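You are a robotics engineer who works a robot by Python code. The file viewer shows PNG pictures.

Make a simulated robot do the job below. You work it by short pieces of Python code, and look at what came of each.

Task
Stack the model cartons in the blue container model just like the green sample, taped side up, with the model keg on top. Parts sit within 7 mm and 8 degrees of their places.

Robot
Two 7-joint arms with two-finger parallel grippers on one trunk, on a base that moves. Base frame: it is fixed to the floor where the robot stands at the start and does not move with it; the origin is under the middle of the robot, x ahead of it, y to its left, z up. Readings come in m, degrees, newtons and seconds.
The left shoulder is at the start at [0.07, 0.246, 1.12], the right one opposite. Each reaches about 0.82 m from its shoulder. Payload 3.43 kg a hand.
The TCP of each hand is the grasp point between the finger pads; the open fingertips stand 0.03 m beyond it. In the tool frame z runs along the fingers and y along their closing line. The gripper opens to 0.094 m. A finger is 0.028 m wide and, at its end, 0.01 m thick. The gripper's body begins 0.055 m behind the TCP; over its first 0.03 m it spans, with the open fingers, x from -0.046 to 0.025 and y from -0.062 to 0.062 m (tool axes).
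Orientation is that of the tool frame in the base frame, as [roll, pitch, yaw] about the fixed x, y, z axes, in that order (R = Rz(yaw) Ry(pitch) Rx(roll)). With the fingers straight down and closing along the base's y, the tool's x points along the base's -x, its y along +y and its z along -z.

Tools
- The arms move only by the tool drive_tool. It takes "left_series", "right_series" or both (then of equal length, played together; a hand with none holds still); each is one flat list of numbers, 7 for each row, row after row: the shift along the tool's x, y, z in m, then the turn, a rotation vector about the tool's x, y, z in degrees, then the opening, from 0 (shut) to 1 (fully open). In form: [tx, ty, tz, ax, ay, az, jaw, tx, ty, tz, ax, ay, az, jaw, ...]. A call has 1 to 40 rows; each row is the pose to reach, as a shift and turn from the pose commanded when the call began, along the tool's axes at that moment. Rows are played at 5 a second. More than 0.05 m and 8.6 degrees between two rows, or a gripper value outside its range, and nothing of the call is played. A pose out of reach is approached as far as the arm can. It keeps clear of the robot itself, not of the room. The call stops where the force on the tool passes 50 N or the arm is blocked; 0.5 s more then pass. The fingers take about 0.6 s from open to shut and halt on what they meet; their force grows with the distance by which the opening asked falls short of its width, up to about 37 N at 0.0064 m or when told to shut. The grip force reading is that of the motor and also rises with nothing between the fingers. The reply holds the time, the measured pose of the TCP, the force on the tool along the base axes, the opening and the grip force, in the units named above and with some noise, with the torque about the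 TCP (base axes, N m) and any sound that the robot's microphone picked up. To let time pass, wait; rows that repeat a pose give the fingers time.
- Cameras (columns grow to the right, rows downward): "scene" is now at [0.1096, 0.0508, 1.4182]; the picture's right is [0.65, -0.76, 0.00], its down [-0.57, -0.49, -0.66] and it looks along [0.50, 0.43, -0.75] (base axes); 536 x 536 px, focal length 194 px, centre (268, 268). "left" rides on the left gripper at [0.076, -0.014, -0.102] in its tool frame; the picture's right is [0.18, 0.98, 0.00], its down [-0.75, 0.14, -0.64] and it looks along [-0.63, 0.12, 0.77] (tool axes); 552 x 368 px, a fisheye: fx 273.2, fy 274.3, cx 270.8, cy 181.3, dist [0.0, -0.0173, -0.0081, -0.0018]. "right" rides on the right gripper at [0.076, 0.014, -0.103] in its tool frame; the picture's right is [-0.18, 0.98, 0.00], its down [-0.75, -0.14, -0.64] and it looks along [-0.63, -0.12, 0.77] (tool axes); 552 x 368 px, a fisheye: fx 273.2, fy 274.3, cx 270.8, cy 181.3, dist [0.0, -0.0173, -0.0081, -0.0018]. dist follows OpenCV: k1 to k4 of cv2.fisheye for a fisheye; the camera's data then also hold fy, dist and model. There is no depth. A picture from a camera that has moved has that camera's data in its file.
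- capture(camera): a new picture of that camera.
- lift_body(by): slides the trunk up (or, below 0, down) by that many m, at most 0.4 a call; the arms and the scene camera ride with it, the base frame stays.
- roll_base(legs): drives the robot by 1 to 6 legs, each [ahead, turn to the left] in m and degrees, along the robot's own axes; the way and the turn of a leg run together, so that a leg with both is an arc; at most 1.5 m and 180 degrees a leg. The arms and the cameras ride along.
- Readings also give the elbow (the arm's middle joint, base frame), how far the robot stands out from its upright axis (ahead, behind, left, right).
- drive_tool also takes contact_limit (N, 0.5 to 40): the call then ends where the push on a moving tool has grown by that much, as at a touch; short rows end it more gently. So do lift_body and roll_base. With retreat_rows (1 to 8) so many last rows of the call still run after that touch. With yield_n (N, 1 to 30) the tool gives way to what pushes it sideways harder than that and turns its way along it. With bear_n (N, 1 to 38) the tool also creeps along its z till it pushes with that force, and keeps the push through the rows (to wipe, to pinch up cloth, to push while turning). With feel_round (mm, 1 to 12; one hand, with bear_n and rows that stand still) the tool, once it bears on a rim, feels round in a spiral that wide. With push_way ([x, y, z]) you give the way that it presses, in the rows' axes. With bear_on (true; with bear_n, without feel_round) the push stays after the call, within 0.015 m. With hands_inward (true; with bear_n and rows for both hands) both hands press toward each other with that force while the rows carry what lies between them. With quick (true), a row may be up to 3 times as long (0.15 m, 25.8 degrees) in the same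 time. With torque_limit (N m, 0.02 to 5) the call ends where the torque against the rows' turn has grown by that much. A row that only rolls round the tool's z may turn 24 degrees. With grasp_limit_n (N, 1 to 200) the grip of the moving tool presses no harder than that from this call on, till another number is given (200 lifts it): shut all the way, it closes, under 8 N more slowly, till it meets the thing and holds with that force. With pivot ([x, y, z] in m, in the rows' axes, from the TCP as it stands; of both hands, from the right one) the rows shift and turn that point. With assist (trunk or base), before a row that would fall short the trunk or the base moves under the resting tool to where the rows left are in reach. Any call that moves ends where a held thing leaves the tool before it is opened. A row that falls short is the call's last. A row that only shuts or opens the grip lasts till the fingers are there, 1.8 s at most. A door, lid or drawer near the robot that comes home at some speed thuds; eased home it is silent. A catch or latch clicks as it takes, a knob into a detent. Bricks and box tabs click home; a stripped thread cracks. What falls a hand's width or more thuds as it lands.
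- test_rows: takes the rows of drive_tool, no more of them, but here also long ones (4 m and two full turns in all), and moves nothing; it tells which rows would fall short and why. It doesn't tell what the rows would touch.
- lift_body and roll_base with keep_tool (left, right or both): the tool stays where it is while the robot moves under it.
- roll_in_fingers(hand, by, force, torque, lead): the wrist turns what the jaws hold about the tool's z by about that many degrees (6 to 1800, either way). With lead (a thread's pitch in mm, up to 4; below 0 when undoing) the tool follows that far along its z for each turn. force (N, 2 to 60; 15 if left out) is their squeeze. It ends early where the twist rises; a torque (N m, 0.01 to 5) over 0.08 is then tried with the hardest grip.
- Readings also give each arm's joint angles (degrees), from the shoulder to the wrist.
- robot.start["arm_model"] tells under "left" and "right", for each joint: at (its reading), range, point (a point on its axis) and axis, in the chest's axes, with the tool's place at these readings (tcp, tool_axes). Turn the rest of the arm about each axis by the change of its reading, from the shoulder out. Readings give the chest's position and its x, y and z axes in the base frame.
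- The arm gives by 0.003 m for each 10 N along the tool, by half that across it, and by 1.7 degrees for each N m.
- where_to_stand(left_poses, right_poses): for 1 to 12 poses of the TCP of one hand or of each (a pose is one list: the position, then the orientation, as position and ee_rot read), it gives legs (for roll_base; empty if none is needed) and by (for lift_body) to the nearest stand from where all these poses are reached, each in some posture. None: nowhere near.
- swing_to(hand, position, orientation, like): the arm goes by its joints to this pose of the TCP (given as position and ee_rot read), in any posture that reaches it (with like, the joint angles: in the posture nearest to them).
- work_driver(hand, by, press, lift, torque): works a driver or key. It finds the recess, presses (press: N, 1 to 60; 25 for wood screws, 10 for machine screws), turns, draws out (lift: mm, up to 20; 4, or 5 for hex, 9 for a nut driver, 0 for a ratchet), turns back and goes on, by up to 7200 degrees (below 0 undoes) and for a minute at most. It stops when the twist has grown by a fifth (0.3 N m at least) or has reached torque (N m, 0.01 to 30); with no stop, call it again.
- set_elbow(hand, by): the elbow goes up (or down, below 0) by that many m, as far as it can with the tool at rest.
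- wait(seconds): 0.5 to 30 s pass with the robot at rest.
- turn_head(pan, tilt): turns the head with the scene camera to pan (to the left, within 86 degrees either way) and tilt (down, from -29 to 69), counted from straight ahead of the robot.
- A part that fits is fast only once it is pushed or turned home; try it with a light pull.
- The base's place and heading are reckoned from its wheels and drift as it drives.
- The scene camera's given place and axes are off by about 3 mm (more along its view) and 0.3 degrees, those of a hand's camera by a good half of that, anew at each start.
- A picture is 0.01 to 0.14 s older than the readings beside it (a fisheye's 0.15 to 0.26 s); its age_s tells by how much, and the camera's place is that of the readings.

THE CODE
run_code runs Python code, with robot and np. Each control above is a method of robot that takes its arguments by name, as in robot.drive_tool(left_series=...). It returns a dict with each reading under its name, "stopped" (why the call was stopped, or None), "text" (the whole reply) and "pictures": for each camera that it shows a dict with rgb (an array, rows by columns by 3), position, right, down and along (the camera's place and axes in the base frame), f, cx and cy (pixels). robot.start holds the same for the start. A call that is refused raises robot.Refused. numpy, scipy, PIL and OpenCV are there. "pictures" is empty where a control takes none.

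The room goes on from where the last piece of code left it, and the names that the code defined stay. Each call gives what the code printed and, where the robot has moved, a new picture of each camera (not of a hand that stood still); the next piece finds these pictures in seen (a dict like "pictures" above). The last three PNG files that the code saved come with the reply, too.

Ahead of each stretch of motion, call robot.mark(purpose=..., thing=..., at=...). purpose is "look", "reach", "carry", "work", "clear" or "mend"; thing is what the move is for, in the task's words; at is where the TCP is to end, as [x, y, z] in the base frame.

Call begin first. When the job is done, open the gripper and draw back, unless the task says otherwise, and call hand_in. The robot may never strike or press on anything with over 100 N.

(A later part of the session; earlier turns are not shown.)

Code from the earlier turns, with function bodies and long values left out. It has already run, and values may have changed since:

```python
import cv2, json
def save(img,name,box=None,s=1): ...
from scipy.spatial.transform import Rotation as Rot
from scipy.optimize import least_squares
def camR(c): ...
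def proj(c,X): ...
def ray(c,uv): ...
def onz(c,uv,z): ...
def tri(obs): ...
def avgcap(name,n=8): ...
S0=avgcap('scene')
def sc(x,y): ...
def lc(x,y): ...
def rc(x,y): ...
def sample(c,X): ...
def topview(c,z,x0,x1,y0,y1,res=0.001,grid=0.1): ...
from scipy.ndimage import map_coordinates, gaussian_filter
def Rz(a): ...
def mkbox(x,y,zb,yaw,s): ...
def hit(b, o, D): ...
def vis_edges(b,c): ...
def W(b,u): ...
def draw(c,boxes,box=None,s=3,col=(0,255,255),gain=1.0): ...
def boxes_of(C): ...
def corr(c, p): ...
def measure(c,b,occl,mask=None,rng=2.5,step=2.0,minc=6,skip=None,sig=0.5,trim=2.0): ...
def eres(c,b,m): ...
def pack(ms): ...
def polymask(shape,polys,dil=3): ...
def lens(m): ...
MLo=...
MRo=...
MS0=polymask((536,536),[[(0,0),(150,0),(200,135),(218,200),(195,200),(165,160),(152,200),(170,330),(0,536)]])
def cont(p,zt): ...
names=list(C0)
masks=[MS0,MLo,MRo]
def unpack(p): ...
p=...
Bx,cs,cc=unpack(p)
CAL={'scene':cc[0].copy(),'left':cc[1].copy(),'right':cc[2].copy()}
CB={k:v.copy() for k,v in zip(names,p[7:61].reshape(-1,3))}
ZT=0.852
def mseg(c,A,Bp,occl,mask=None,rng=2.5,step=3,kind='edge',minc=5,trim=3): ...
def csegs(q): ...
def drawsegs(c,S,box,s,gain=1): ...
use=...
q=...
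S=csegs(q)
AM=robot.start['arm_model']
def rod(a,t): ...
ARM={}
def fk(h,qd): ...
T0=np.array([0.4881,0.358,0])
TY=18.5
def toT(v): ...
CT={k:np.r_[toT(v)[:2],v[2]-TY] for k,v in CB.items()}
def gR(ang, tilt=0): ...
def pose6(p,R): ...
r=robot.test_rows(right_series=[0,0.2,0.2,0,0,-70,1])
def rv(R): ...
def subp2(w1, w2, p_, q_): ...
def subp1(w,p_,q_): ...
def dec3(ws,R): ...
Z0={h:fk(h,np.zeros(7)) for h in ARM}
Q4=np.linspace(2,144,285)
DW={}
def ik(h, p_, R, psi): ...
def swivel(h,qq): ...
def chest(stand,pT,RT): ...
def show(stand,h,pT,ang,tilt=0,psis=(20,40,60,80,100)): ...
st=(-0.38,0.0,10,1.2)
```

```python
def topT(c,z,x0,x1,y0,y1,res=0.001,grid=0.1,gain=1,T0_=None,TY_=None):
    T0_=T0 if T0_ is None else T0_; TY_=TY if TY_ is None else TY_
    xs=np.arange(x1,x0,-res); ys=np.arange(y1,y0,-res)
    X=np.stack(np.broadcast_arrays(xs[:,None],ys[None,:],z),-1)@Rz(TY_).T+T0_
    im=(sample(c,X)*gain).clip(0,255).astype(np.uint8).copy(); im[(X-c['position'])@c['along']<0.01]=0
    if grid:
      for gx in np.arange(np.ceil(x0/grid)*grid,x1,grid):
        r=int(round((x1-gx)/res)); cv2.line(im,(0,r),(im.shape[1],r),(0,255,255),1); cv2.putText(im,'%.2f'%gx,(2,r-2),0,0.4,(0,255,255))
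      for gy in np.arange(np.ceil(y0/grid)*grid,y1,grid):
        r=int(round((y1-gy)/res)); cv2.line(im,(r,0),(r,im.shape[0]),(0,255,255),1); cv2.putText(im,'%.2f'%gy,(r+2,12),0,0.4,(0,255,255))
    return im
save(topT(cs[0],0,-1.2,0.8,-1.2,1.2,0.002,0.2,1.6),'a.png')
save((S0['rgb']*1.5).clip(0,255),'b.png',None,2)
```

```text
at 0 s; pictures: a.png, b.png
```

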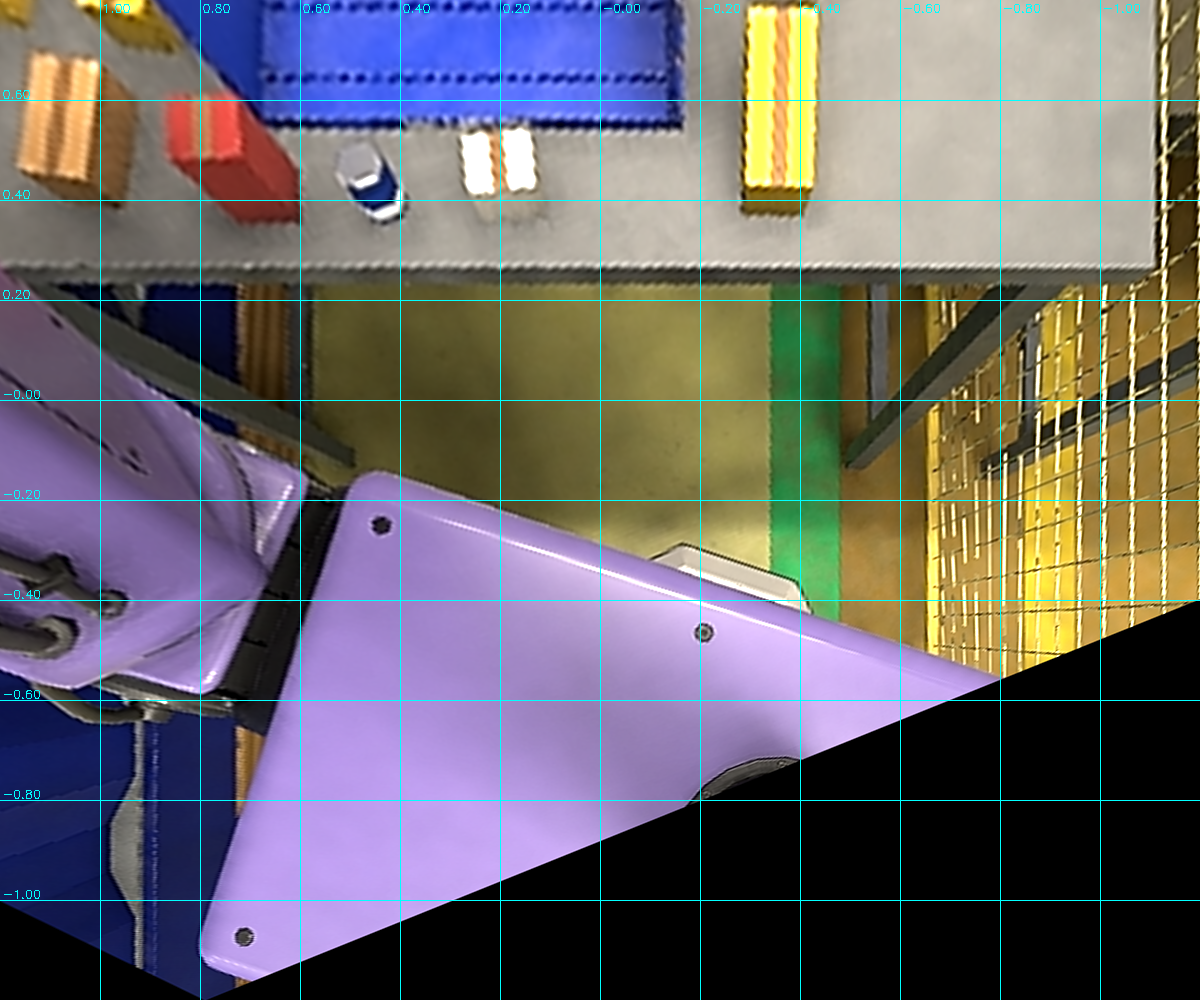

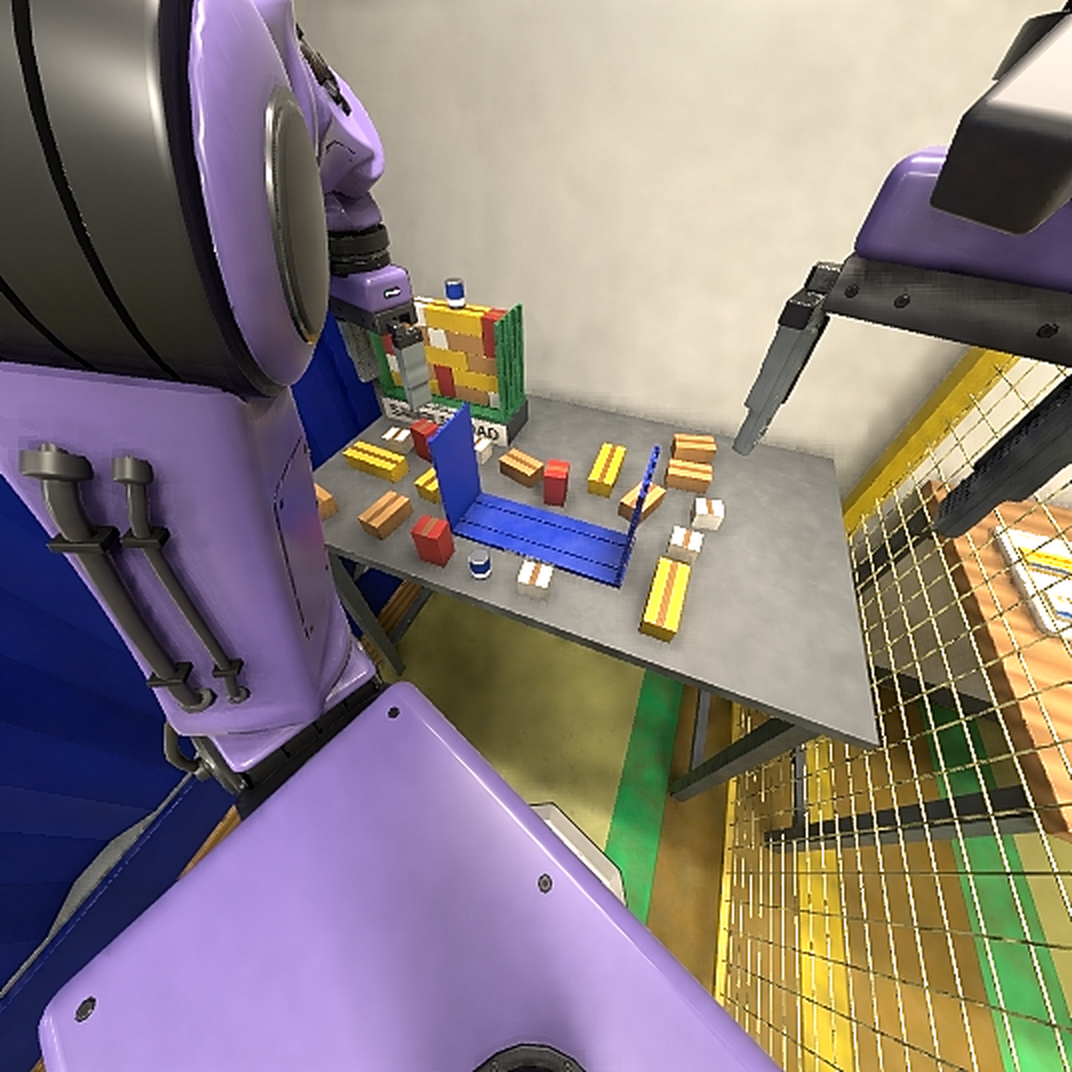

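```python
HT=0.039; ZF=0.865
def slotT(c0,c1,row,red=False): return np.array([0,(3.5-(c0+c1)/2)*0.045,ZF+(row+red)*HT])
PLAN=[('left','W1',(6,7,1),6.4,90,30),('right','Y1',(0,3,1),358.7,270,10),('left','B1',(4,6,1),172.5,90,5),('right','W2',(0,1,2),357.5,270,30),
('left','R1',(3,4,1,1),182.3,90,10),('right','B4',(1,3,2),338.3,270,0),('left','Y3',(4,7,2),170.5,90,5),('right','R2',(0,1,3,1),280.5,270,10),
('left','B3',(5,7,3),72.6,90,10),('right','Y2',(2,5,3),182,270,5),('right','W3',(1,2,3),189.7,270,5),('left','R3',(6,7,4,1),171.3,90,5),('right','B5',(1,3,4),275.9,270,0),
('left','B2',(4,6,4),74,90,0),('left','W4',(3,4,4),177,90,5),('left','Y4',(3,6,5),85.9,90,0),('left','W5',(2,3,5),186,90,5)]
def best(stand,h,pT,R):
    p_,Rc=chest(stand,pT,R); b=(-99,None,None)
    for ps in range(0,91,15):
        for qq in ik(h,p_,Rc,ps):
            if qq[5]>0: continue
            mg=np.minimum(qq-ARM[h]['rng'][:,0],ARM[h]['rng'][:,1]-qq); mg[3]=min(qq[3]-20,144-qq[3])
            if mg.min()>b[0]: b=(mg.min(),ps,qq)
    return b
for st in[(-0.42,0,0,1.2),(-0.42,-0.03,5,1.2),(-0.40,-0.03,5,1.2),(-0.39,-0.04,5,1.22),(-0.39,0,0,1.22),(-0.39,-0.05,10,1.22),(-0.38,0,0,1.25)]:
    o=[]
    for h,k,s,a0,a1,t in PLAN:
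        zt=ZT+HT*(2 if k[0]=='R' else 1)
        o.append('%s %d/%d'%(k,best(st,h,[CT[k][0],CT[k][1],zt],gR(a0,t))[0],best(st,h,slotT(*s),gR(a1,t))[0]))
    print(st,' '.join(o))
```

```text
(-0.42, 0, 0, 1.2) W1 39/35 Y1 19/32 B1 7/34 W2 54/36 R1 -99/35 B4 55/31 Y3 37/30 R2 38/25 B3 50/29 Y2 27/36 W3 60/30 R3 56/21 B5 -99/32 B2 20/32 W4 56/36 Y4 45/36 W5 60/31
(-0.42, -0.03, 5, 1.2) W1 38/34 Y1 15/33 B1 12/32 W2 57/37 R1 -99/37 B4 59/32 Y3 43/29 R2 41/26 B3 44/28 Y2 34/35 W3 56/31 R3 59/20 B5 19/33 B2 27/31 W4 49/38 Y4 53/35 W5 50/33
(-0.4, -0.03, 5, 1.2) W1 38/35 Y1 11/34 B1 8/33 W2 56/37 R1 -99/33 B4 54/33 Y3 38/30 R2 43/26 B3 48/29 Y2 40/32 W3 50/32 R3 58/21 B5 31/33 B2 24/31 W4 56/33 Y4 48/35 W5 56/29
(-0.39, -0.04, 5, 1.22) W1 40/37 Y1 11/31 B1 9/35 W2 55/35 R1 -99/31 B4 53/30 Y3 37/32 R2 42/24 B3 50/31 Y2 39/32 W3 49/30 R3 57/24 B5 34/31 B2 26/34 W4 57/30 Y4 48/38 W5 57/26
(-0.39, 0, 0, 1.22) W1 39/35 Y1 15/33 B1 3/34 W2 55/36 R1 -99/30 B4 57/32 Y3 32/30 R2 41/26 B3 54/30 Y2 36/31 W3 55/31 R3 49/22 B5 23/32 B2 17/32 W4 59/30 Y4 40/37 W5 56/25
(-0.39, -0.05, 10, 1.22) W1 36/32 Y1 7/36 B1 13/31 W2 49/40 R1 -99/34 B4 48/35 Y3 42/27 R2 48/29 B3 42/27 Y2 47/28 W3 44/34 R3 59/19 B5 43/36 B2 30/29 W4 50/34 Y4 55/33 W5 49/30
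(-0.38, 0, 0, 1.25) W1 38/34 Y1 16/32 B1 5/33 W2 59/36 R1 -99/30 B4 57/31 Y3 32/30 R2 41/26 B3 54/30 Y2 36/30 W3 55/31 R3 48/23 B5 24/32 B2 19/32 W4 59/29 Y4 40/37 W5 57/22
at 0 s; pictures: none, as the robot has not moved
```

```python
LAST=dict(robot.start)
def Rof(e): return Rot.from_euler('xyz',e,degrees=True).as_matrix()
def meas(h,r=None):
    r=r or LAST; return np.array(r[h+'_position']),Rof(r[h+'_ee_rot'])
def T2B(v):  # [d,l,z,heading,tilt,...] in the table frame -> base pose
    return T0+Rz(TY)@np.asarray(v[:3],float),gR(v[3]+TY,v[4])
def B2T(p_,R,near=180):
    pT=Rz(-TY)@(p_-T0); y=R[:,1]; ang=np.degrees(np.arctan2(y[1],y[0]))+90
    x=Rz(ang)[:,0]; tilt=np.degrees(np.arctan2(-R[:,2]@x,-R[2,2])); a=ang-TY
    return np.r_[pT,a+360*np.round((near-a)/360),tilt]
assert np.allclose(B2T(*T2B([.1,.2,1,200,20])),[.1,.2,1,200,20])
CMD={'left':(np.array([0.347,0.4835,1.1977]),gR(179.95)),'right':(np.array([0.3575,0.0292,1.2984]),gR(180))}
JAW={'left':1.0,'right':1.0}; HD={'left':161.5,'right':161.5}
def cur(h): return np.r_[B2T(*CMD[h],near=HD[h]),JAW[h]]
def dense(wps,blend):
    # rounded polyline through 6-d waypoints; blend: corner radius in m for each inner waypoint
    wps=[np.array(w,float) for w in wps]; out=[wps[0]]
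    def lin(a,b,n=40): return [a+(b-a)*t for t in np.linspace(0,1,n)[1:]]
    for i in range(1,len(wps)-1):
        r_=blend[i-1] if hasattr(blend,'__len__') else blend
        a,b,c=wps[i-1:i+2]; la=np.linalg.norm((a-b)[:3])+1e-9; lb=np.linalg.norm((c-b)[:3])+1e-9
        s=b+(a-b)*min(r_/la,0.5 if i>1 else 0.9); e=b+(c-b)*min(r_/lb,0.5 if i<len(wps)-2 else 0.9)
        out+=lin(out[-1],s); out+=[(1-t)**2*s+2*t*(1-t)*b+t*t*e for t in np.linspace(0,1,25)[1:]]
    out+=lin(out[-1],wps[-1]); return np.array(out)
def timed(D,v=0.044,w=8.0,acc=0.45,v0=0.12,v1=0.05):
    # row times along a dense path, easing in and out
    dp=np.linalg.norm(np.diff(D[:,:3],axis=0),axis=1); da=np.hypot(np.diff(D[:,3]),np.diff(D[:,4]))
    ds=np.maximum(np.maximum(dp/v,da/w),abs(np.diff(D[:,5]))/0.3)+1e-9; s=np.r_[0,np.cumsum(ds)]; sm=(s[1:]+s[:-1])/2
    sp=np.minimum(1,np.minimum(np.sqrt(v0**2+2*acc*sm),np.sqrt(v1**2+2*acc*0.6*(s[-1]-sm))))
    return np.r_[0,np.cumsum(ds/sp)]
def resample(D,t,n=None):
    n=n or max(1,int(np.ceil(t[-1]))); tt=np.linspace(0,t[-1],n+1)[1:]
    return np.stack([np.interp(tt,t,D[:,k]) for k in range(D.shape[1])],1)
def path(h,wps,blend=0.03,n=None,start=None,**kw):
    s=cur(h) if start is None else start
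    D=dense([s]+list(wps),blend); return resample(D,timed(D,**kw),n)
def rows_of(h,Pth):
    p0,R0_=CMD[h]; out=[]
    for v in Pth:
        p_,R=T2B(v); out+=list(R0_.T@(p_-p0))+list(np.degrees(rv(R0_.T@R)))+[float(np.clip(v[5],0,1))]
    return [float(x) for x in out]
def brief(r,hs=('left','right')):
    print('t',r.get('time_s'),'stopped:',r['stopped'],{k:v for k,v in r.items() if 'short' in k or 'sound' in k or 'heard' in k})
    for h in hs:
        if h+'_position' not in r: continue
        print(' ',h,'T',np.round(B2T(*meas(h,r),near=HD[h]),4),'cmd',np.round(cur(h),4),'w',r[h+'_width'],'gf',r[h+'_finger_force'],'F',r[h+'_force'],'\n    q',r[h+'_joint angles'],'psi %.0f'%swivel(h,r[h+'_joint angles']),'elbowT',np.round(Rz(-TY)@(np.array(r[h+'_elbow'])-T0),3))
def drive(left=None,right=None,verbose=False,**kw):
    global LAST
    Ps={h:np.array(x,float) for h,x in(('left',left),('right',right)) if x is not None}
    n=max(len(x) for x in Ps.values())
    Ps={h:np.r_[x,np.repeat(x[-1:],n-len(x),0)] for h,x in Ps.items()}
    r=robot.drive_tool(**{h+'_series':rows_of(h,x) for h,x in Ps.items()},**kw); LAST={**LAST,**r}
    short=any('short' in k for k in r)
    for h,x in Ps.items():
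        HD[h]=x[-1,3]; JAW[h]=x[-1,5]
        CMD[h]=meas(h,r) if (r['stopped'] or short) else T2B(x[-1])
    if verbose or r['stopped'] or short: print(r['text'])
    brief(r,Ps.keys()); return r
def test(left=None,right=None):
    Ps={h:np.array(x,float) for h,x in(('left',left),('right',right)) if x is not None}
    n=max(len(x) for x in Ps.values()); Ps={h:np.r_[x,np.repeat(x[-1:],n-len(x),0)] for h,x in Ps.items()}
    t=robot.test_rows(**{h+'_series':rows_of(h,x) for h,x in Ps.items()})['text']; print('test(%d rows):'%n,t); return t
def mark(purpose,thing,v): robot.mark(purpose=purpose,thing=thing,at=[float(x) for x in T2B(list(v[:3])+[0,0])[0]])
g=np.r_[B2T(np.array([0.38,0.25,1.21]),gR(100),near=90),0.85]
Pl=path('left',[g]); print(len(Pl),g)
t=test(left=Pl)
if 'short' not in t:
    mark('reach','white carton',g); r=drive(left=Pl,verbose=True)
```

```text
13 [-0.1368 -0.0681  1.21   81.5     0.      0.85  ]
test(13 rows): left hand would fall short: row 4, 5, 6, 7, 8, 9, 10, 11, 12, 13 (row 4: the arm would meet the robot's body; short by 0.015 m and 5.0 degrees; another posture of the arm reaches the last pose; with assist the robot looks for a place from which the rows are in reach)
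at 0 s; pictures: scene
```

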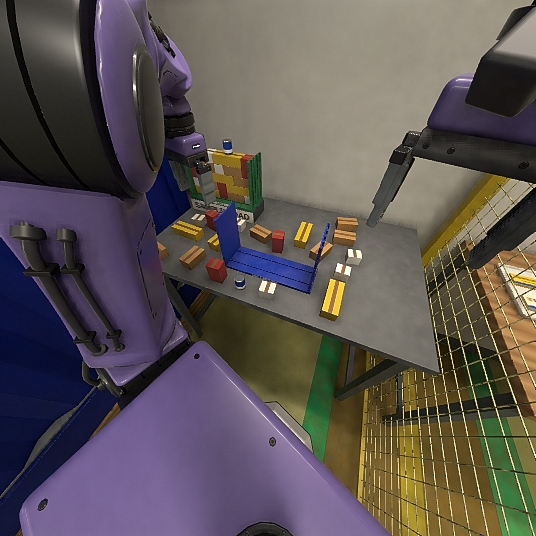

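```python
def chestpose(r=None):
    r=r or LAST; return np.array(r['chest position']),np.array(r['chest axes']).T
def ikB(h,p_,R,psi,ch=None):
    c,Rc=ch or chestpose(); return ik(h,Rc.T@(p_-c),Rc.T@R,psi)
def swing(h,v,psi,branch=-1,go=True):
    global LAST
    p_,R=T2B(v); sol=[x for x in ikB(h,p_,R,psi) if np.sign(x[5])==branch]; q1=sol[0]; q0=np.array(LAST[h+'_joint angles']); c,Rc=chestpose()
    print('from',q0,'to',np.round(q1))
    for t in np.linspace(0,1,7):
        a,_,pt,_=fk(h,q0+(q1-q0)*t); print('  tcpT',np.round(Rz(-TY)@(c+Rc@a-T0),3),'elbowT',np.round(Rz(-TY)@(c+Rc@pt[3]-T0),3))
    if go:
        P6=pose6(p_,R); r=robot.swing_to(hand=h,position=P6[:3],orientation=P6[3:],like=[float(x) for x in q1]); LAST={**LAST,**r}
        HD[h]=v[3]; CMD[h]=(p_,R) if not r['stopped'] else meas(h,r); print(r['text']); brief(r,[h]); return r
g=np.r_[B2T(np.array([0.39,0.24,1.20]),gR(90),near=90),1]
mark('reach','white carton',g)
r=swing('left',g,50)
```

```text
from [169.6 -10.2 -52.2  98.9  45.1 -99.5 -22.8] to [  -4.  139. -147.  107.    2. -114.  -16.]
  tcpT [-0.094  0.164  1.198] elbowT [-0.374 -0.022  1.401]
  tcpT [-0.226  0.299  1.016] elbowT [-0.227  0.064  1.324]
  tcpT [-0.472  0.355  1.031] elbowT [-0.184  0.163  1.192]
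  tcpT [-0.605  0.285  1.239] elbowT [-0.252  0.256  1.112]
  tcpT [-0.503  0.117  1.426] elbowT [-0.351  0.306  1.144]
  tcpT [-0.279 -0.038  1.401] elbowT [-0.389  0.281  1.255]
  tcpT [-0.13  -0.081  1.2  ] elbowT [-0.336  0.181  1.347]
Traceback (most recent call last):
  File "code13", line 17, in <module>
    r=swing('left',g,50)
  File "code13", line 13, in swing
    P6=pose6(p_,R); r=robot.swing_to(hand=h,position=P6[:3],orientation=P6[3:],like=[float(x) for x in q1]); LAST={**LAST,**r}
                      ~~~~~~~~~~~~~~^^^^^^^^^^^^^^^^^^^^^^^^^^^^^^^^^^^^^^^^^^^^^^^^^^^^^^^^^^^^^^^^^^^^^^^
Refused: it found no way there; nothing moved
at 0 s; pictures: scene
```

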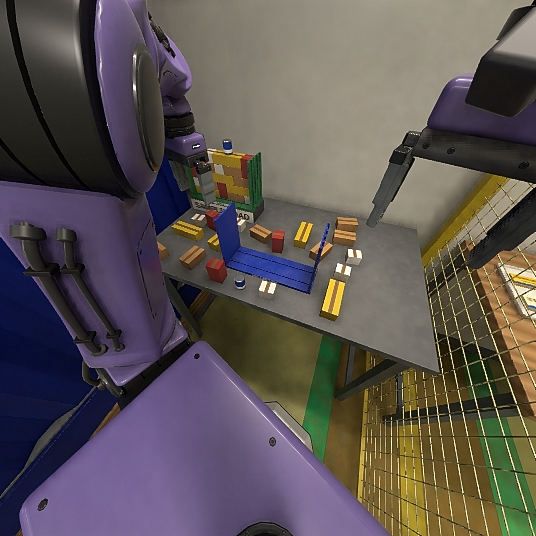

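```python
_ik=ik
def ik(h,p_,R,psi): return [x for x in _ik(h,p_,R,psi) if x[1]<90]
r=swing('left',g,50,go=False)
```

```text
Traceback (most recent call last):
  File "code14", line 4, in <module>
    r=swing('left',g,50,go=False)
  File "code13", line 8, in swing
    p_,R=T2B(v); sol=[x for x in ikB(h,p_,R,psi) if np.sign(x[5])==branch]; q1=sol[0]; q0=np.array(LAST[h+'_joint angles']); c,Rc=chestpose()
                                                                               ~~~^^^
IndexError: list index out of range
at 0 s; pictures: none, as the robot has not moved
```

```python
g=np.r_[B2T(np.array([0.39,0.22,1.14]),gR(80),near=90),1]
r=swing('left',g,60,go=False)
```

```text
from [169.6 -10.2 -52.2  98.9  45.1 -99.5 -22.8] to [ 163.   50.   45.  116.  -11. -110.  -16.]
  tcpT [-0.094  0.164  1.198] elbowT [-0.374 -0.022  1.401]
  tcpT [-0.092  0.115  1.124] elbowT [-0.349  0.017  1.399]
  tcpT [-0.103  0.06   1.078] elbowT [-0.328  0.055  1.39 ]
  tcpT [-0.117  0.008  1.059] elbowT [-0.311  0.092  1.377]
  tcpT [-0.128 -0.039  1.065] elbowT [-0.299  0.128  1.358]
  tcpT [-0.134 -0.077  1.092] elbowT [-0.292  0.164  1.335]
  tcpT [-0.137 -0.1    1.14 ] elbowT [-0.29   0.198  1.308]
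at 0 s; pictures: none, as the robot has not moved
```

```python
mark('reach','white carton',[g[0],g[1],g[2]+0.08])
r=robot.lift_body(by=0.08); LAST={**LAST,**r}; print(r['text'])
for h in CMD: CMD[h]=meas(h)
g[2]+=0.08
r=swing('left',g,60)
```

```text
time_s: 1.4
left_position: [0.3451, 0.4827, 1.2769]
left_ee_rot: [-180.0, 0.1, 180.0]
left_force: [-0.4, -1.0, 0.0]
left_ft_torque: [-0.01, 0.0, 0.0]
left_width: 0.0938
left_finger_force: 0.0
left_joint angles: [169.7, -10.0, -52.1, 99.0, 45.0, -99.4, -22.8]
left_elbow: [0.1395, 0.2156, 1.4801]
right_position: [0.3561, 0.0288, 1.3775]
right_ee_rot: [-180.0, 0.1, 180.0]
right_force: [0.5, 0.1, -0.3]
right_ft_torque: [0.02, -0.02, -0.01]
right_width: 0.094
right_finger_force: 0.1
right_joint angles: [153.5, 6.4, 73.9, 71.6, 103.3, 132.3, -164.3]
right_elbow: [0.2064, -0.2494, 1.4542]
trunk travel left (down, up): [-0.78, 0.06]
robot x, y, heading: [-0.0003, 0.0012, 0.0]
stands out: [0.412, 0.272, 0.545, 0.323]
chest position: [0.0002, -0.0001, 1.2008]
chest axes: [[1.0, 0.0, 0.0003], [0.0, 1.0, 0.0001], [-0.0003, -0.0001, 1.0]]
head pan, tilt: [40.4, 48.8]
from [169.7 -10.  -52.1  99.   45.  -99.4 -22.8] to [ 163.   50.   45.  116.  -11. -110.  -17.]
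  tcpT [-0.094  0.163  1.278] elbowT [-0.375 -0.021  1.482]
  tcpT [-0.093  0.114  1.205] elbowT [-0.35   0.017  1.48 ]
  tcpT [-0.104  0.06   1.159] elbowT [-0.329  0.055  1.472]
  tcpT [-0.117  0.008  1.14 ] elbowT [-0.312  0.092  1.458]
  tcpT [-0.128 -0.039  1.145] elbowT [-0.3    0.128  1.439]
  tcpT [-0.135 -0.076  1.173] elbowT [-0.293  0.164  1.416]
  tcpT [-0.137 -0.1    1.22 ] elbowT [-0.291  0.198  1.389]
time_s: 4.5
left_position: [0.39, 0.22, 1.22]
left_ee_rot: [-179.9, -0.1, 79.8]
left_force: [0.0, 0.6, 0.8]
left_ft_torque: [0.01, -0.01, 0.01]
left_width: 0.0938
left_finger_force: 0.0
left_joint angles: [160.3, 51.1, 47.8, 115.8, -11.4, -112.0, -14.4]
left_elbow: [0.1519, 0.4586, 1.3778]
right_position: [0.3585, 0.029, 1.3775]
right_ee_rot: [179.9, 0.0, 180.0]
right_force: [0.5, -0.7, 0.2]
right_ft_torque: [0.02, -0.02, -0.03]
right_width: 0.094
right_finger_force: 0.1
right_joint angles: [153.6, 6.2, 73.8, 71.2, 103.2, 132.6, -164.6]
right_elbow: [0.2074, -0.2499, 1.4577]
trunk travel left (down, up): [-0.78, 0.06]
robot x, y, heading: [-0.0003, 0.0012, 0.0]
stands out: [0.454, 0.272, 0.537, 0.322]
chest position: [0.0007, 0.0003, 1.2004]
chest axes: [[1.0, 0.0, -0.0002], [0.0, 1.0, -0.0002], [0.0002, 0.0002, 1.0]]
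head pan, tilt: [40.4, 48.9]
t 4.5 stopped: None {}
  left T [-0.1368 -0.0997  1.22   61.3002 -0.1   ] cmd [-0.1368 -0.0997  1.22   61.5     0.      1.    ] w 0.0938 gf 0.0 F [0.0, 0.6, 0.8] 
    q [160.3, 51.1, 47.8, 115.8, -11.4, -112.0, -14.4] psi 62 elbowT [-0.287  0.202  1.378]
at 5 s; pictures: scene, right, left
```

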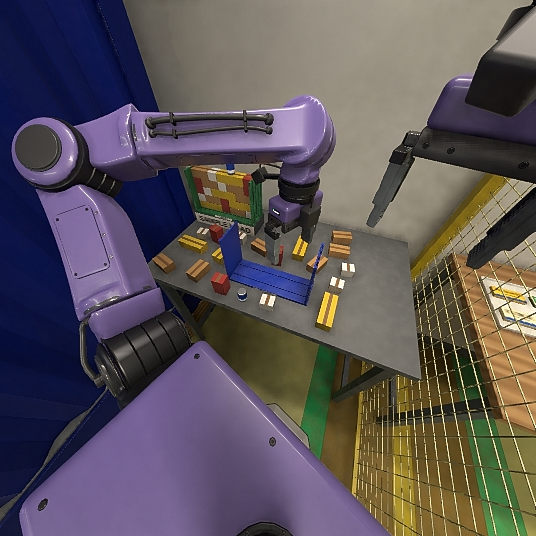

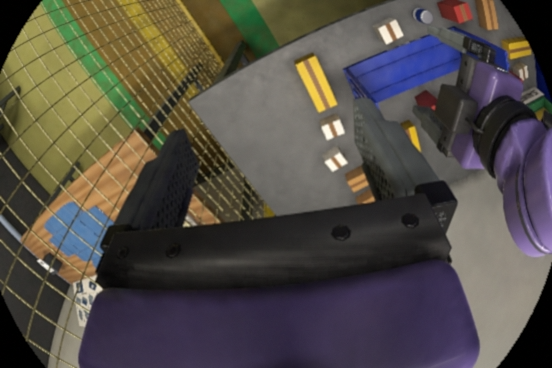

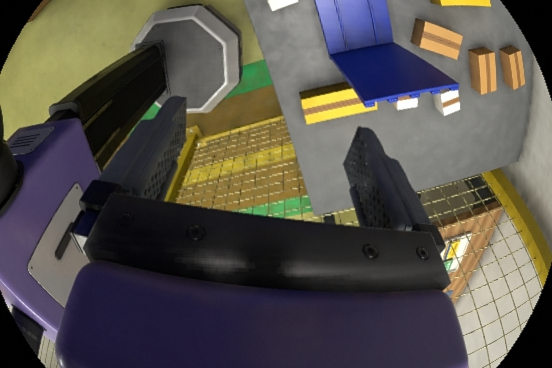

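```python
S1=avgcap('scene',6);L1=avgcap('left',4);R1_=avgcap('right',4)
S1c=corr(S1,CAL['scene']);L1c=corr(L1,CAL['left']);R1c=corr(R1_,CAL['right'])
save(S1['rgb'],'a.png',(175,150,275,245),10)
def toolboxes(h,p_,R,w,spec):
    return [dict(c=p_+R@((np.array(a)+np.array(b))/2),R=R,s=np.abs(np.array(b)-np.array(a))) for a,b in spec]
def handspec(h,w):
    sy=-1 if h=='left' else 1
    return [([-.014,w/2,-.055],[.014,w/2+.012,.03]),([-.014,-w/2-.012,-.055],[.014,-w/2,.03]),([-.046,-.062,-.085],[.025,.062,-.055]),([-.046,-.062,-.125],[.035,.062,-.085]),
            ([.06,sy*.014-.02,-.125],[.1,sy*.014+.02,-.09])]
pl,Rl=meas('left')
hb=toolboxes('left',pl,Rl,.094,handspec('left',.094))
a=draw(S1c,hb,(240,85,350,275),5.5,gain=1.4); b=draw(S1c,[],(240,85,350,275),5.5,gain=1.4)
save(np.hstack([a,b]),'b.png')
a=draw(R1c,hb,(402,10,552,260),4,gain=1.4); b=draw(R1c,[],(402,10,552,260),4,gain=1.4)
save(np.hstack([a,b]),'c.png')
```

```text
at 5 s; pictures: a.png, b.png, c.png
```

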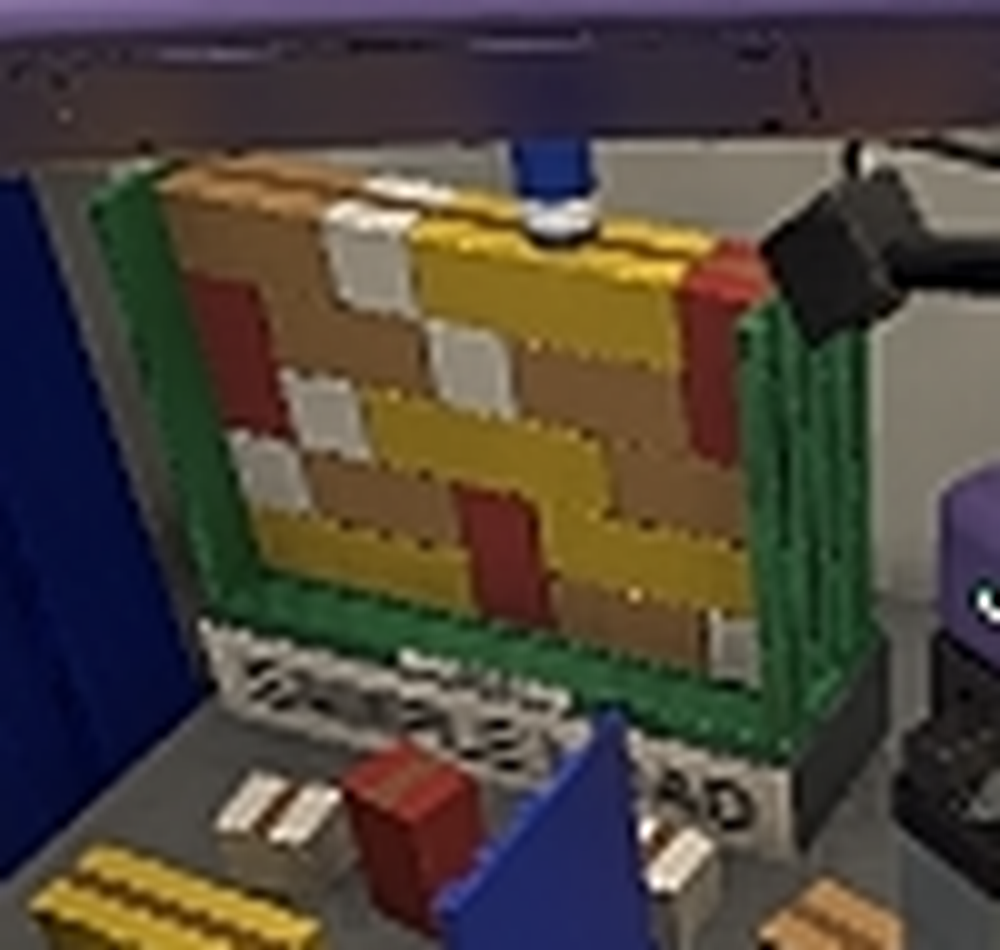

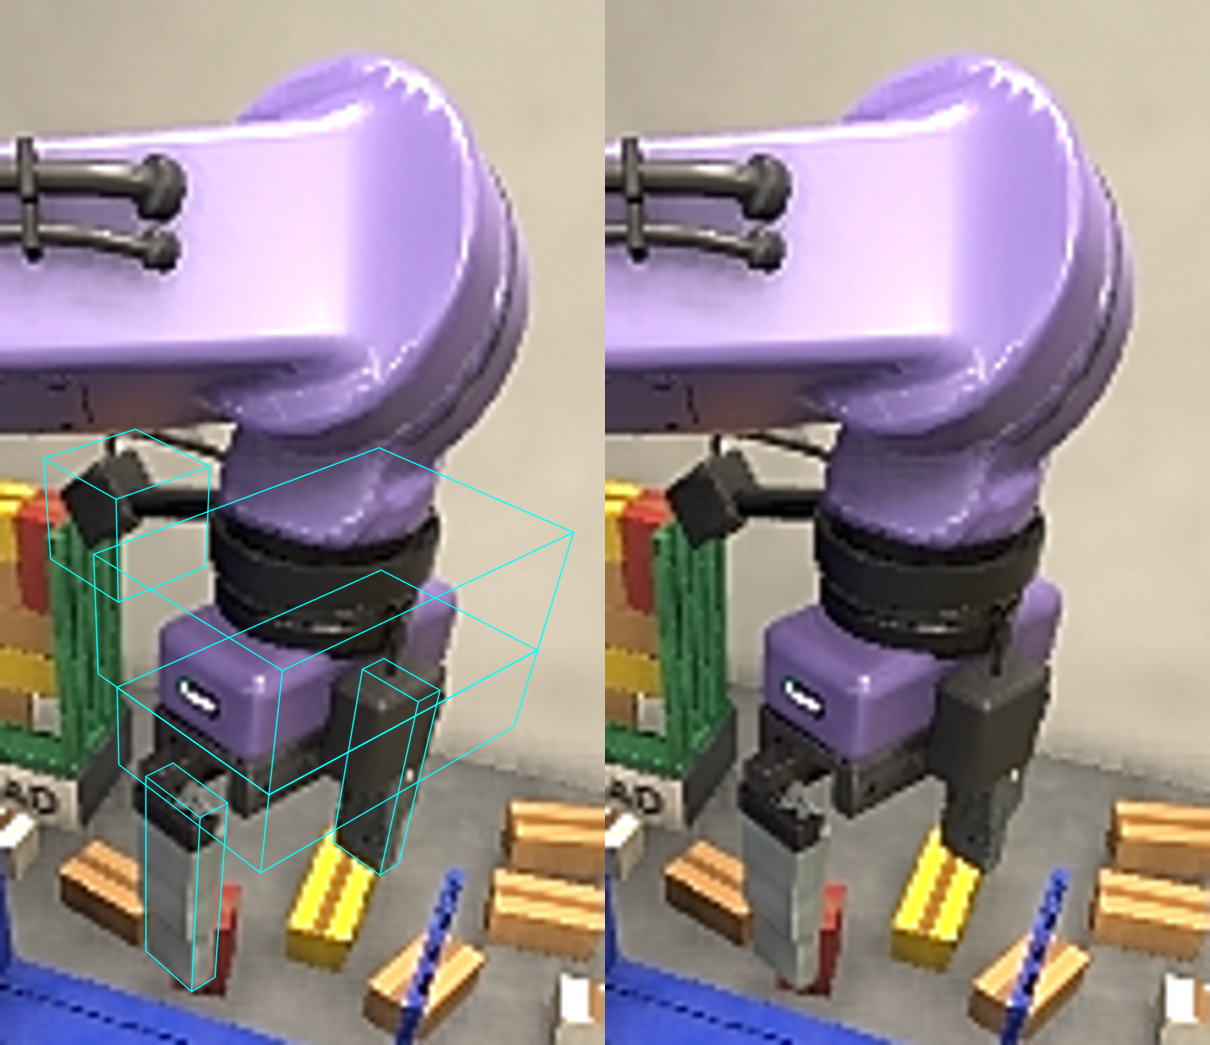

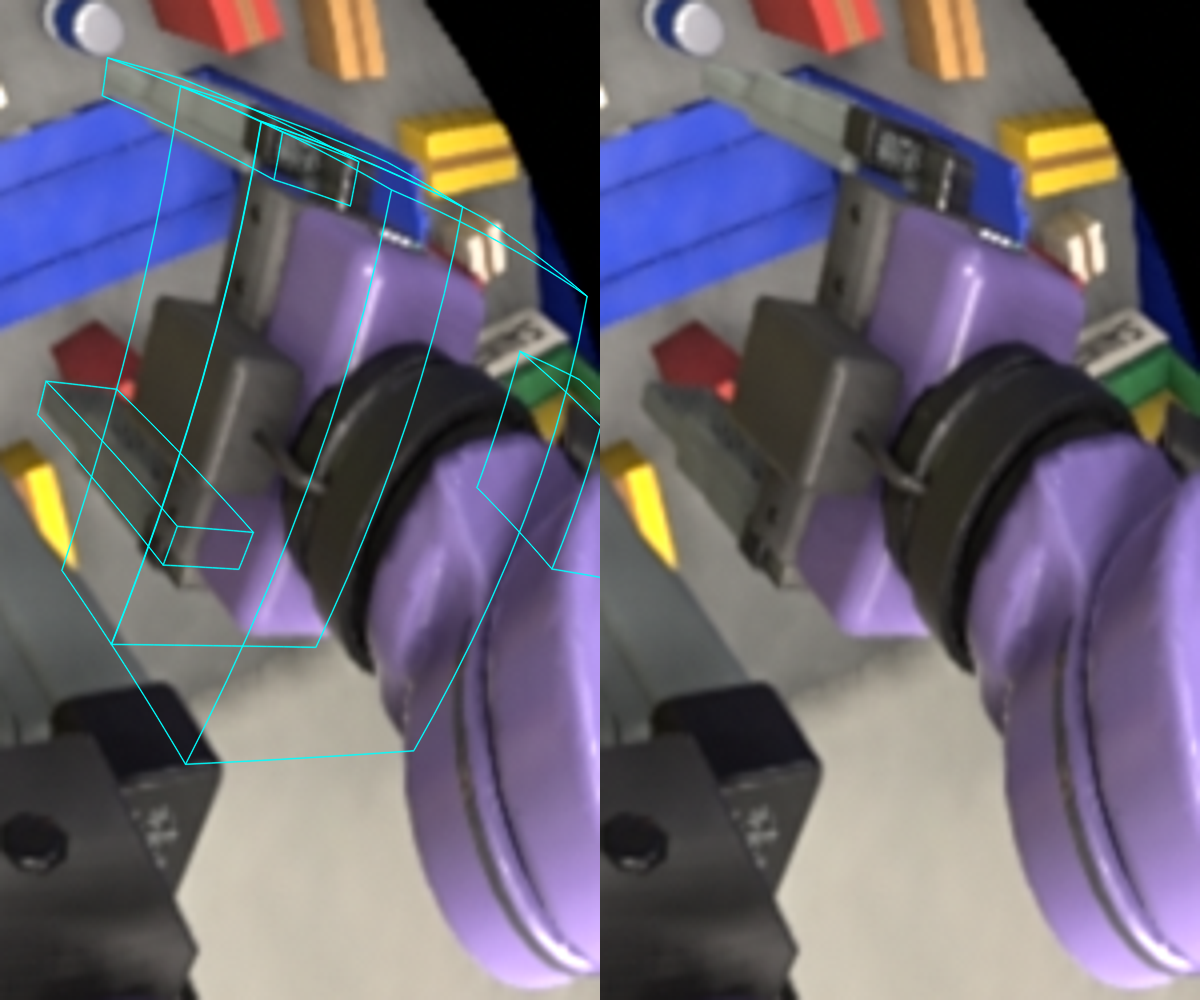

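```python
LAY=[('Y',0,3,1),('R',3,4,1),('B',4,6,1),('W',6,7,1),('W',0,1,2),('B',1,3,2),('Y',4,7,2),('R',0,1,3),('W',1,2,3),('Y',2,5,3),('B',5,7,3),
     ('B',1,3,4),('W',3,4,4),('B',4,6,4),('R',6,7,4),('B',0,2,5),('W',2,3,5),('Y',3,6,5)]
def ssegs(s):
    d0,l0,yaw,zf,ht,pit,dw=s; R=Rz(TY+yaw); o=T0+Rz(TY)@[d0,l0,0]; P_=lambda d,c,r:o+R@np.array([d,(3.5-c)*pit,zf+r*ht])
    G=np.empty((7,5),object)
    for k,c0,c1,row in LAY: G[c0:c1,row-1:row-1+(2 if k=='R' else 1)]=k
    S={}
    for c in range(7):
        for r_ in range(5):
            if c<6 and G[c,r_]!=G[c+1,r_]: S['v%d%d'%(c,r_)]=(P_(-.025,c+1,r_),P_(-.025,c+1,r_+1),'edge')
            if r_==0 or G[c,r_]!=G[c,r_-1]: S['h%d%d'%(c,r_)]=(P_(-.025,c,r_),P_(-.025,c+1,r_),'edge')
    S['top']=(P_(-.025,0.3,5),P_(-.025,6,5),'edge')
    S['topb']=(P_(.025,0.3,5),P_(.025,6,5),'edge')
    S['Lvf']=(P_(-.06+dw,0,0)+R@[0,.006,0],P_(-.06+dw,0,5.2)+R@[0,.006,0],'edge')
    S['Rvf']=(P_(-.06+dw,7,0),P_(-.06+dw,7,5.2),'edge')
    return S,P_
X,_=tri([(cs[0],(175+66.5,130+28.0)),(S1c,(175+68.5,150+28.5)),]); print(Rz(-TY)@(X-T0))
X,e=tri([(cs[0],(175+52.5,130+68.5)),(S1c,(175+55.2,150+62.5)),(cs[2],(276+1060/4,560/4))]); print(Rz(-TY)@(X-T0),e)
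s=np.array([0.295,0.36,0,0.915,0.039,0.045,0])
S,_=ssegs(s)
save(drawsegs(S1c,S,(175,150,275,245),10),'a.png')
save(drawsegs(cs[2],S,(472,90,552,230),7,1.5),'b.png')
save(drawsegs(cs[1],S,(290,165,500,310),5,1.5),'c.png')
```

```text
[0.2684 0.2311 1.1266]
[0.1937 0.2744 1.0009] [array([-0.2, -3.4]), array([-0.2, -0.9]), array([-3.6, -5.2])]
at 5 s; pictures: a.png, b.png, c.png
```

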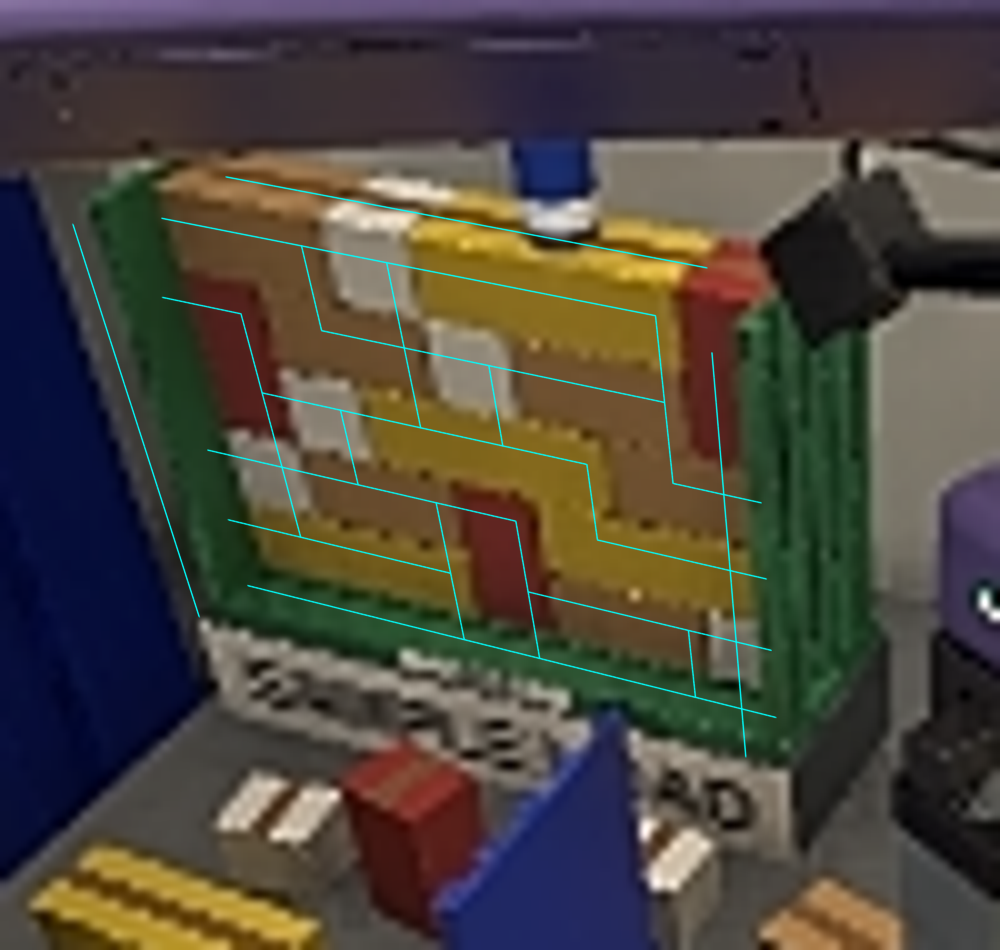

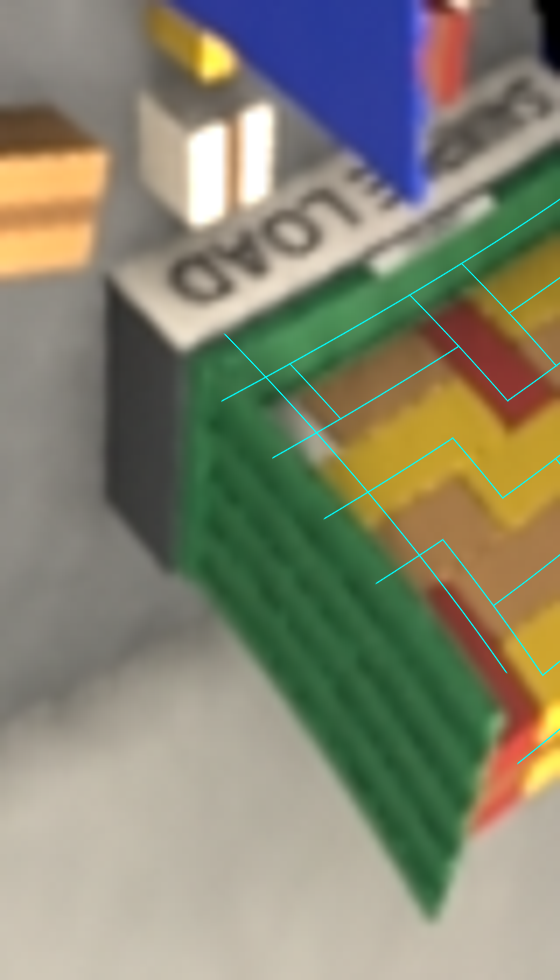

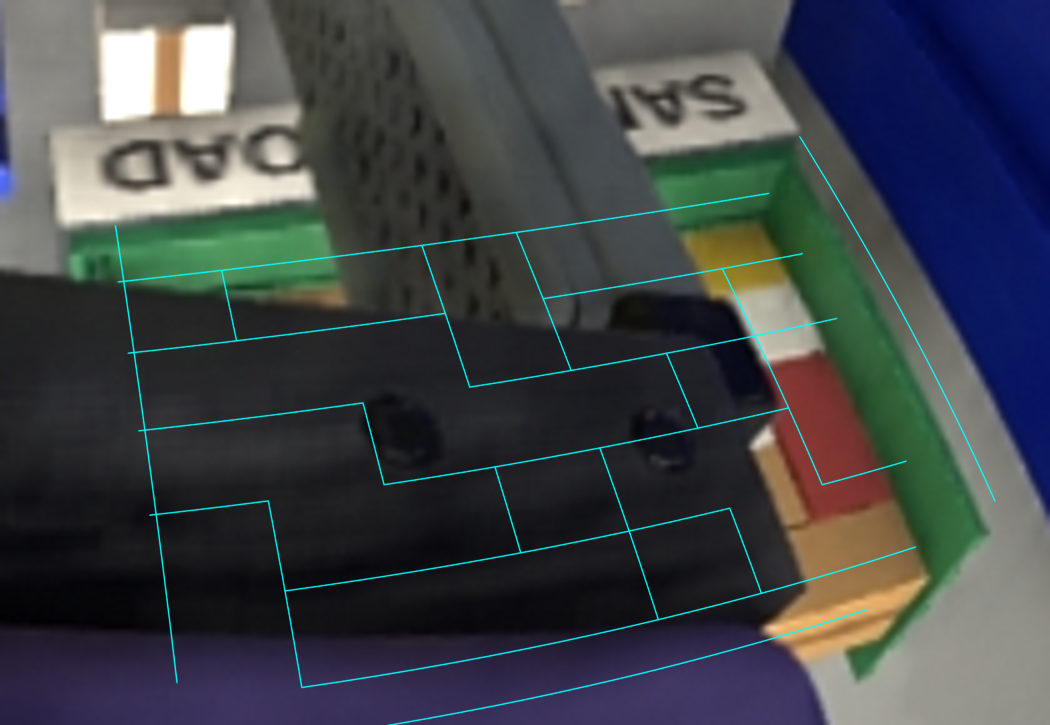

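```python
def a1(x,y): return (175+x/10,150+y/10)
def b1(x,y): return (472+x/7,90+y/7)
def c1(x,y): return (290+x/5,165+y/5)
pts=[(S1c,a1(457,487),(3,2)),(S1c,a1(551,628),(4,0)),(S1c,a1(682,284),(6,5)),(S1c,a1(411,236),(3,5)),(S1c,a1(262,287),(1,4)),(S1c,a1(316,513),(1,1)),
(cs[2],b1(512,428),(4,2)),(cs[2],b1(422,324),(4,0)),(cs[2],b1(448,580),(6,3)),(cs[1],c1(821,352),(0,2)),(cs[1],c1(893,498),(0,4)),(cs[1],c1(924,575),(0,5))]
def f(x):
    _,P_=ssegs(np.r_[x[:5],0.045,0]); return np.concatenate([proj(c,P_(-.025,*cr))[0]-uv for c,uv,cr in pts])
r=least_squares(f,s[:5]); print(r.x,r.fun.std()); s[:5]=r.x
MS1=polymask((536,536),[[(0,0),(340,0),(340,240),(262,240),(250,180),(250,165),(0,170)]],1)
KK=cont([T0[0],T0[1],TY,0.317,0.12,0.012,0.204,0.008],ZT)
views=[(cs[0],MS0),(S1c,MS1),(cs[1],MLo),(cs[2],MRo)]
for it in range(3):
    S,P_=ssegs(s); M={}
    rw=dict(c=P_(0,7,2.6)+Rz(TY)@[0,-.005,0],R=Rz(TY),s=np.array([.12,.01,.21]))
    for i,(c,mk) in enumerate(views):
        for k,(A,Bp,kind) in S.items():
            if k in('Lvf','Rvf'): continue
            m=mseg(c,A,Bp,[rw]+list(KK.values()),mk,rng=1.5,step=1.5,trim=1.5,minc=8)
            if m: M[i,k]=pack(m)
    def f(x):
        S,_=ssegs(np.r_[x,0])
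        return np.concatenate([((proj(views[i][0],S[k][0]+(S[k][1]-S[k][0])*m[0][:,None])-m[1])*m[2]).sum(1)*m[3] for (i,k),m in M.items()])
    r=least_squares(f,s[:6],loss='soft_l1',f_scale=.4,x_scale='jac'); s[:6]=r.x; print(len(r.fun),r.fun.std(),s)
S,P_=ssegs(s); S['Lvf']=(P_(-.06,0,0),P_(-.06,0,5.2),0); S['fl']=(P_(-.06,0,0),P_(-.06,7,0),0)
S['keg']=(P_(0,4.5,5),P_(0,4.5,6.2),0); S['keg2']=(P_(0,4,5),P_(0,4,6.2),0)
save(drawsegs(S1c,S,(175,150,275,245),10),'a.png')
save(drawsegs(cs[0],S,(195,130,275,210),12),'b.png')
save(drawsegs(cs[1],S,(290,165,500,310),5,1.5),'c.png')
```

```text
[ 0.2881  0.3408 -0.3264  0.9379  0.0377] 0.5044110544455743
341 0.3670681681614565 [ 0.3013  0.3525 -0.2159  0.9248  0.0393  0.0447  0.    ]
334 0.3788056239071097 [ 0.3031  0.3539 -0.1817  0.923   0.0396  0.0447  0.    ]
334 0.39027380226673114 [ 0.3032  0.354  -0.1758  0.9229  0.0396  0.0447  0.    ]
at 5 s; pictures: a.png, b.png, c.png
```

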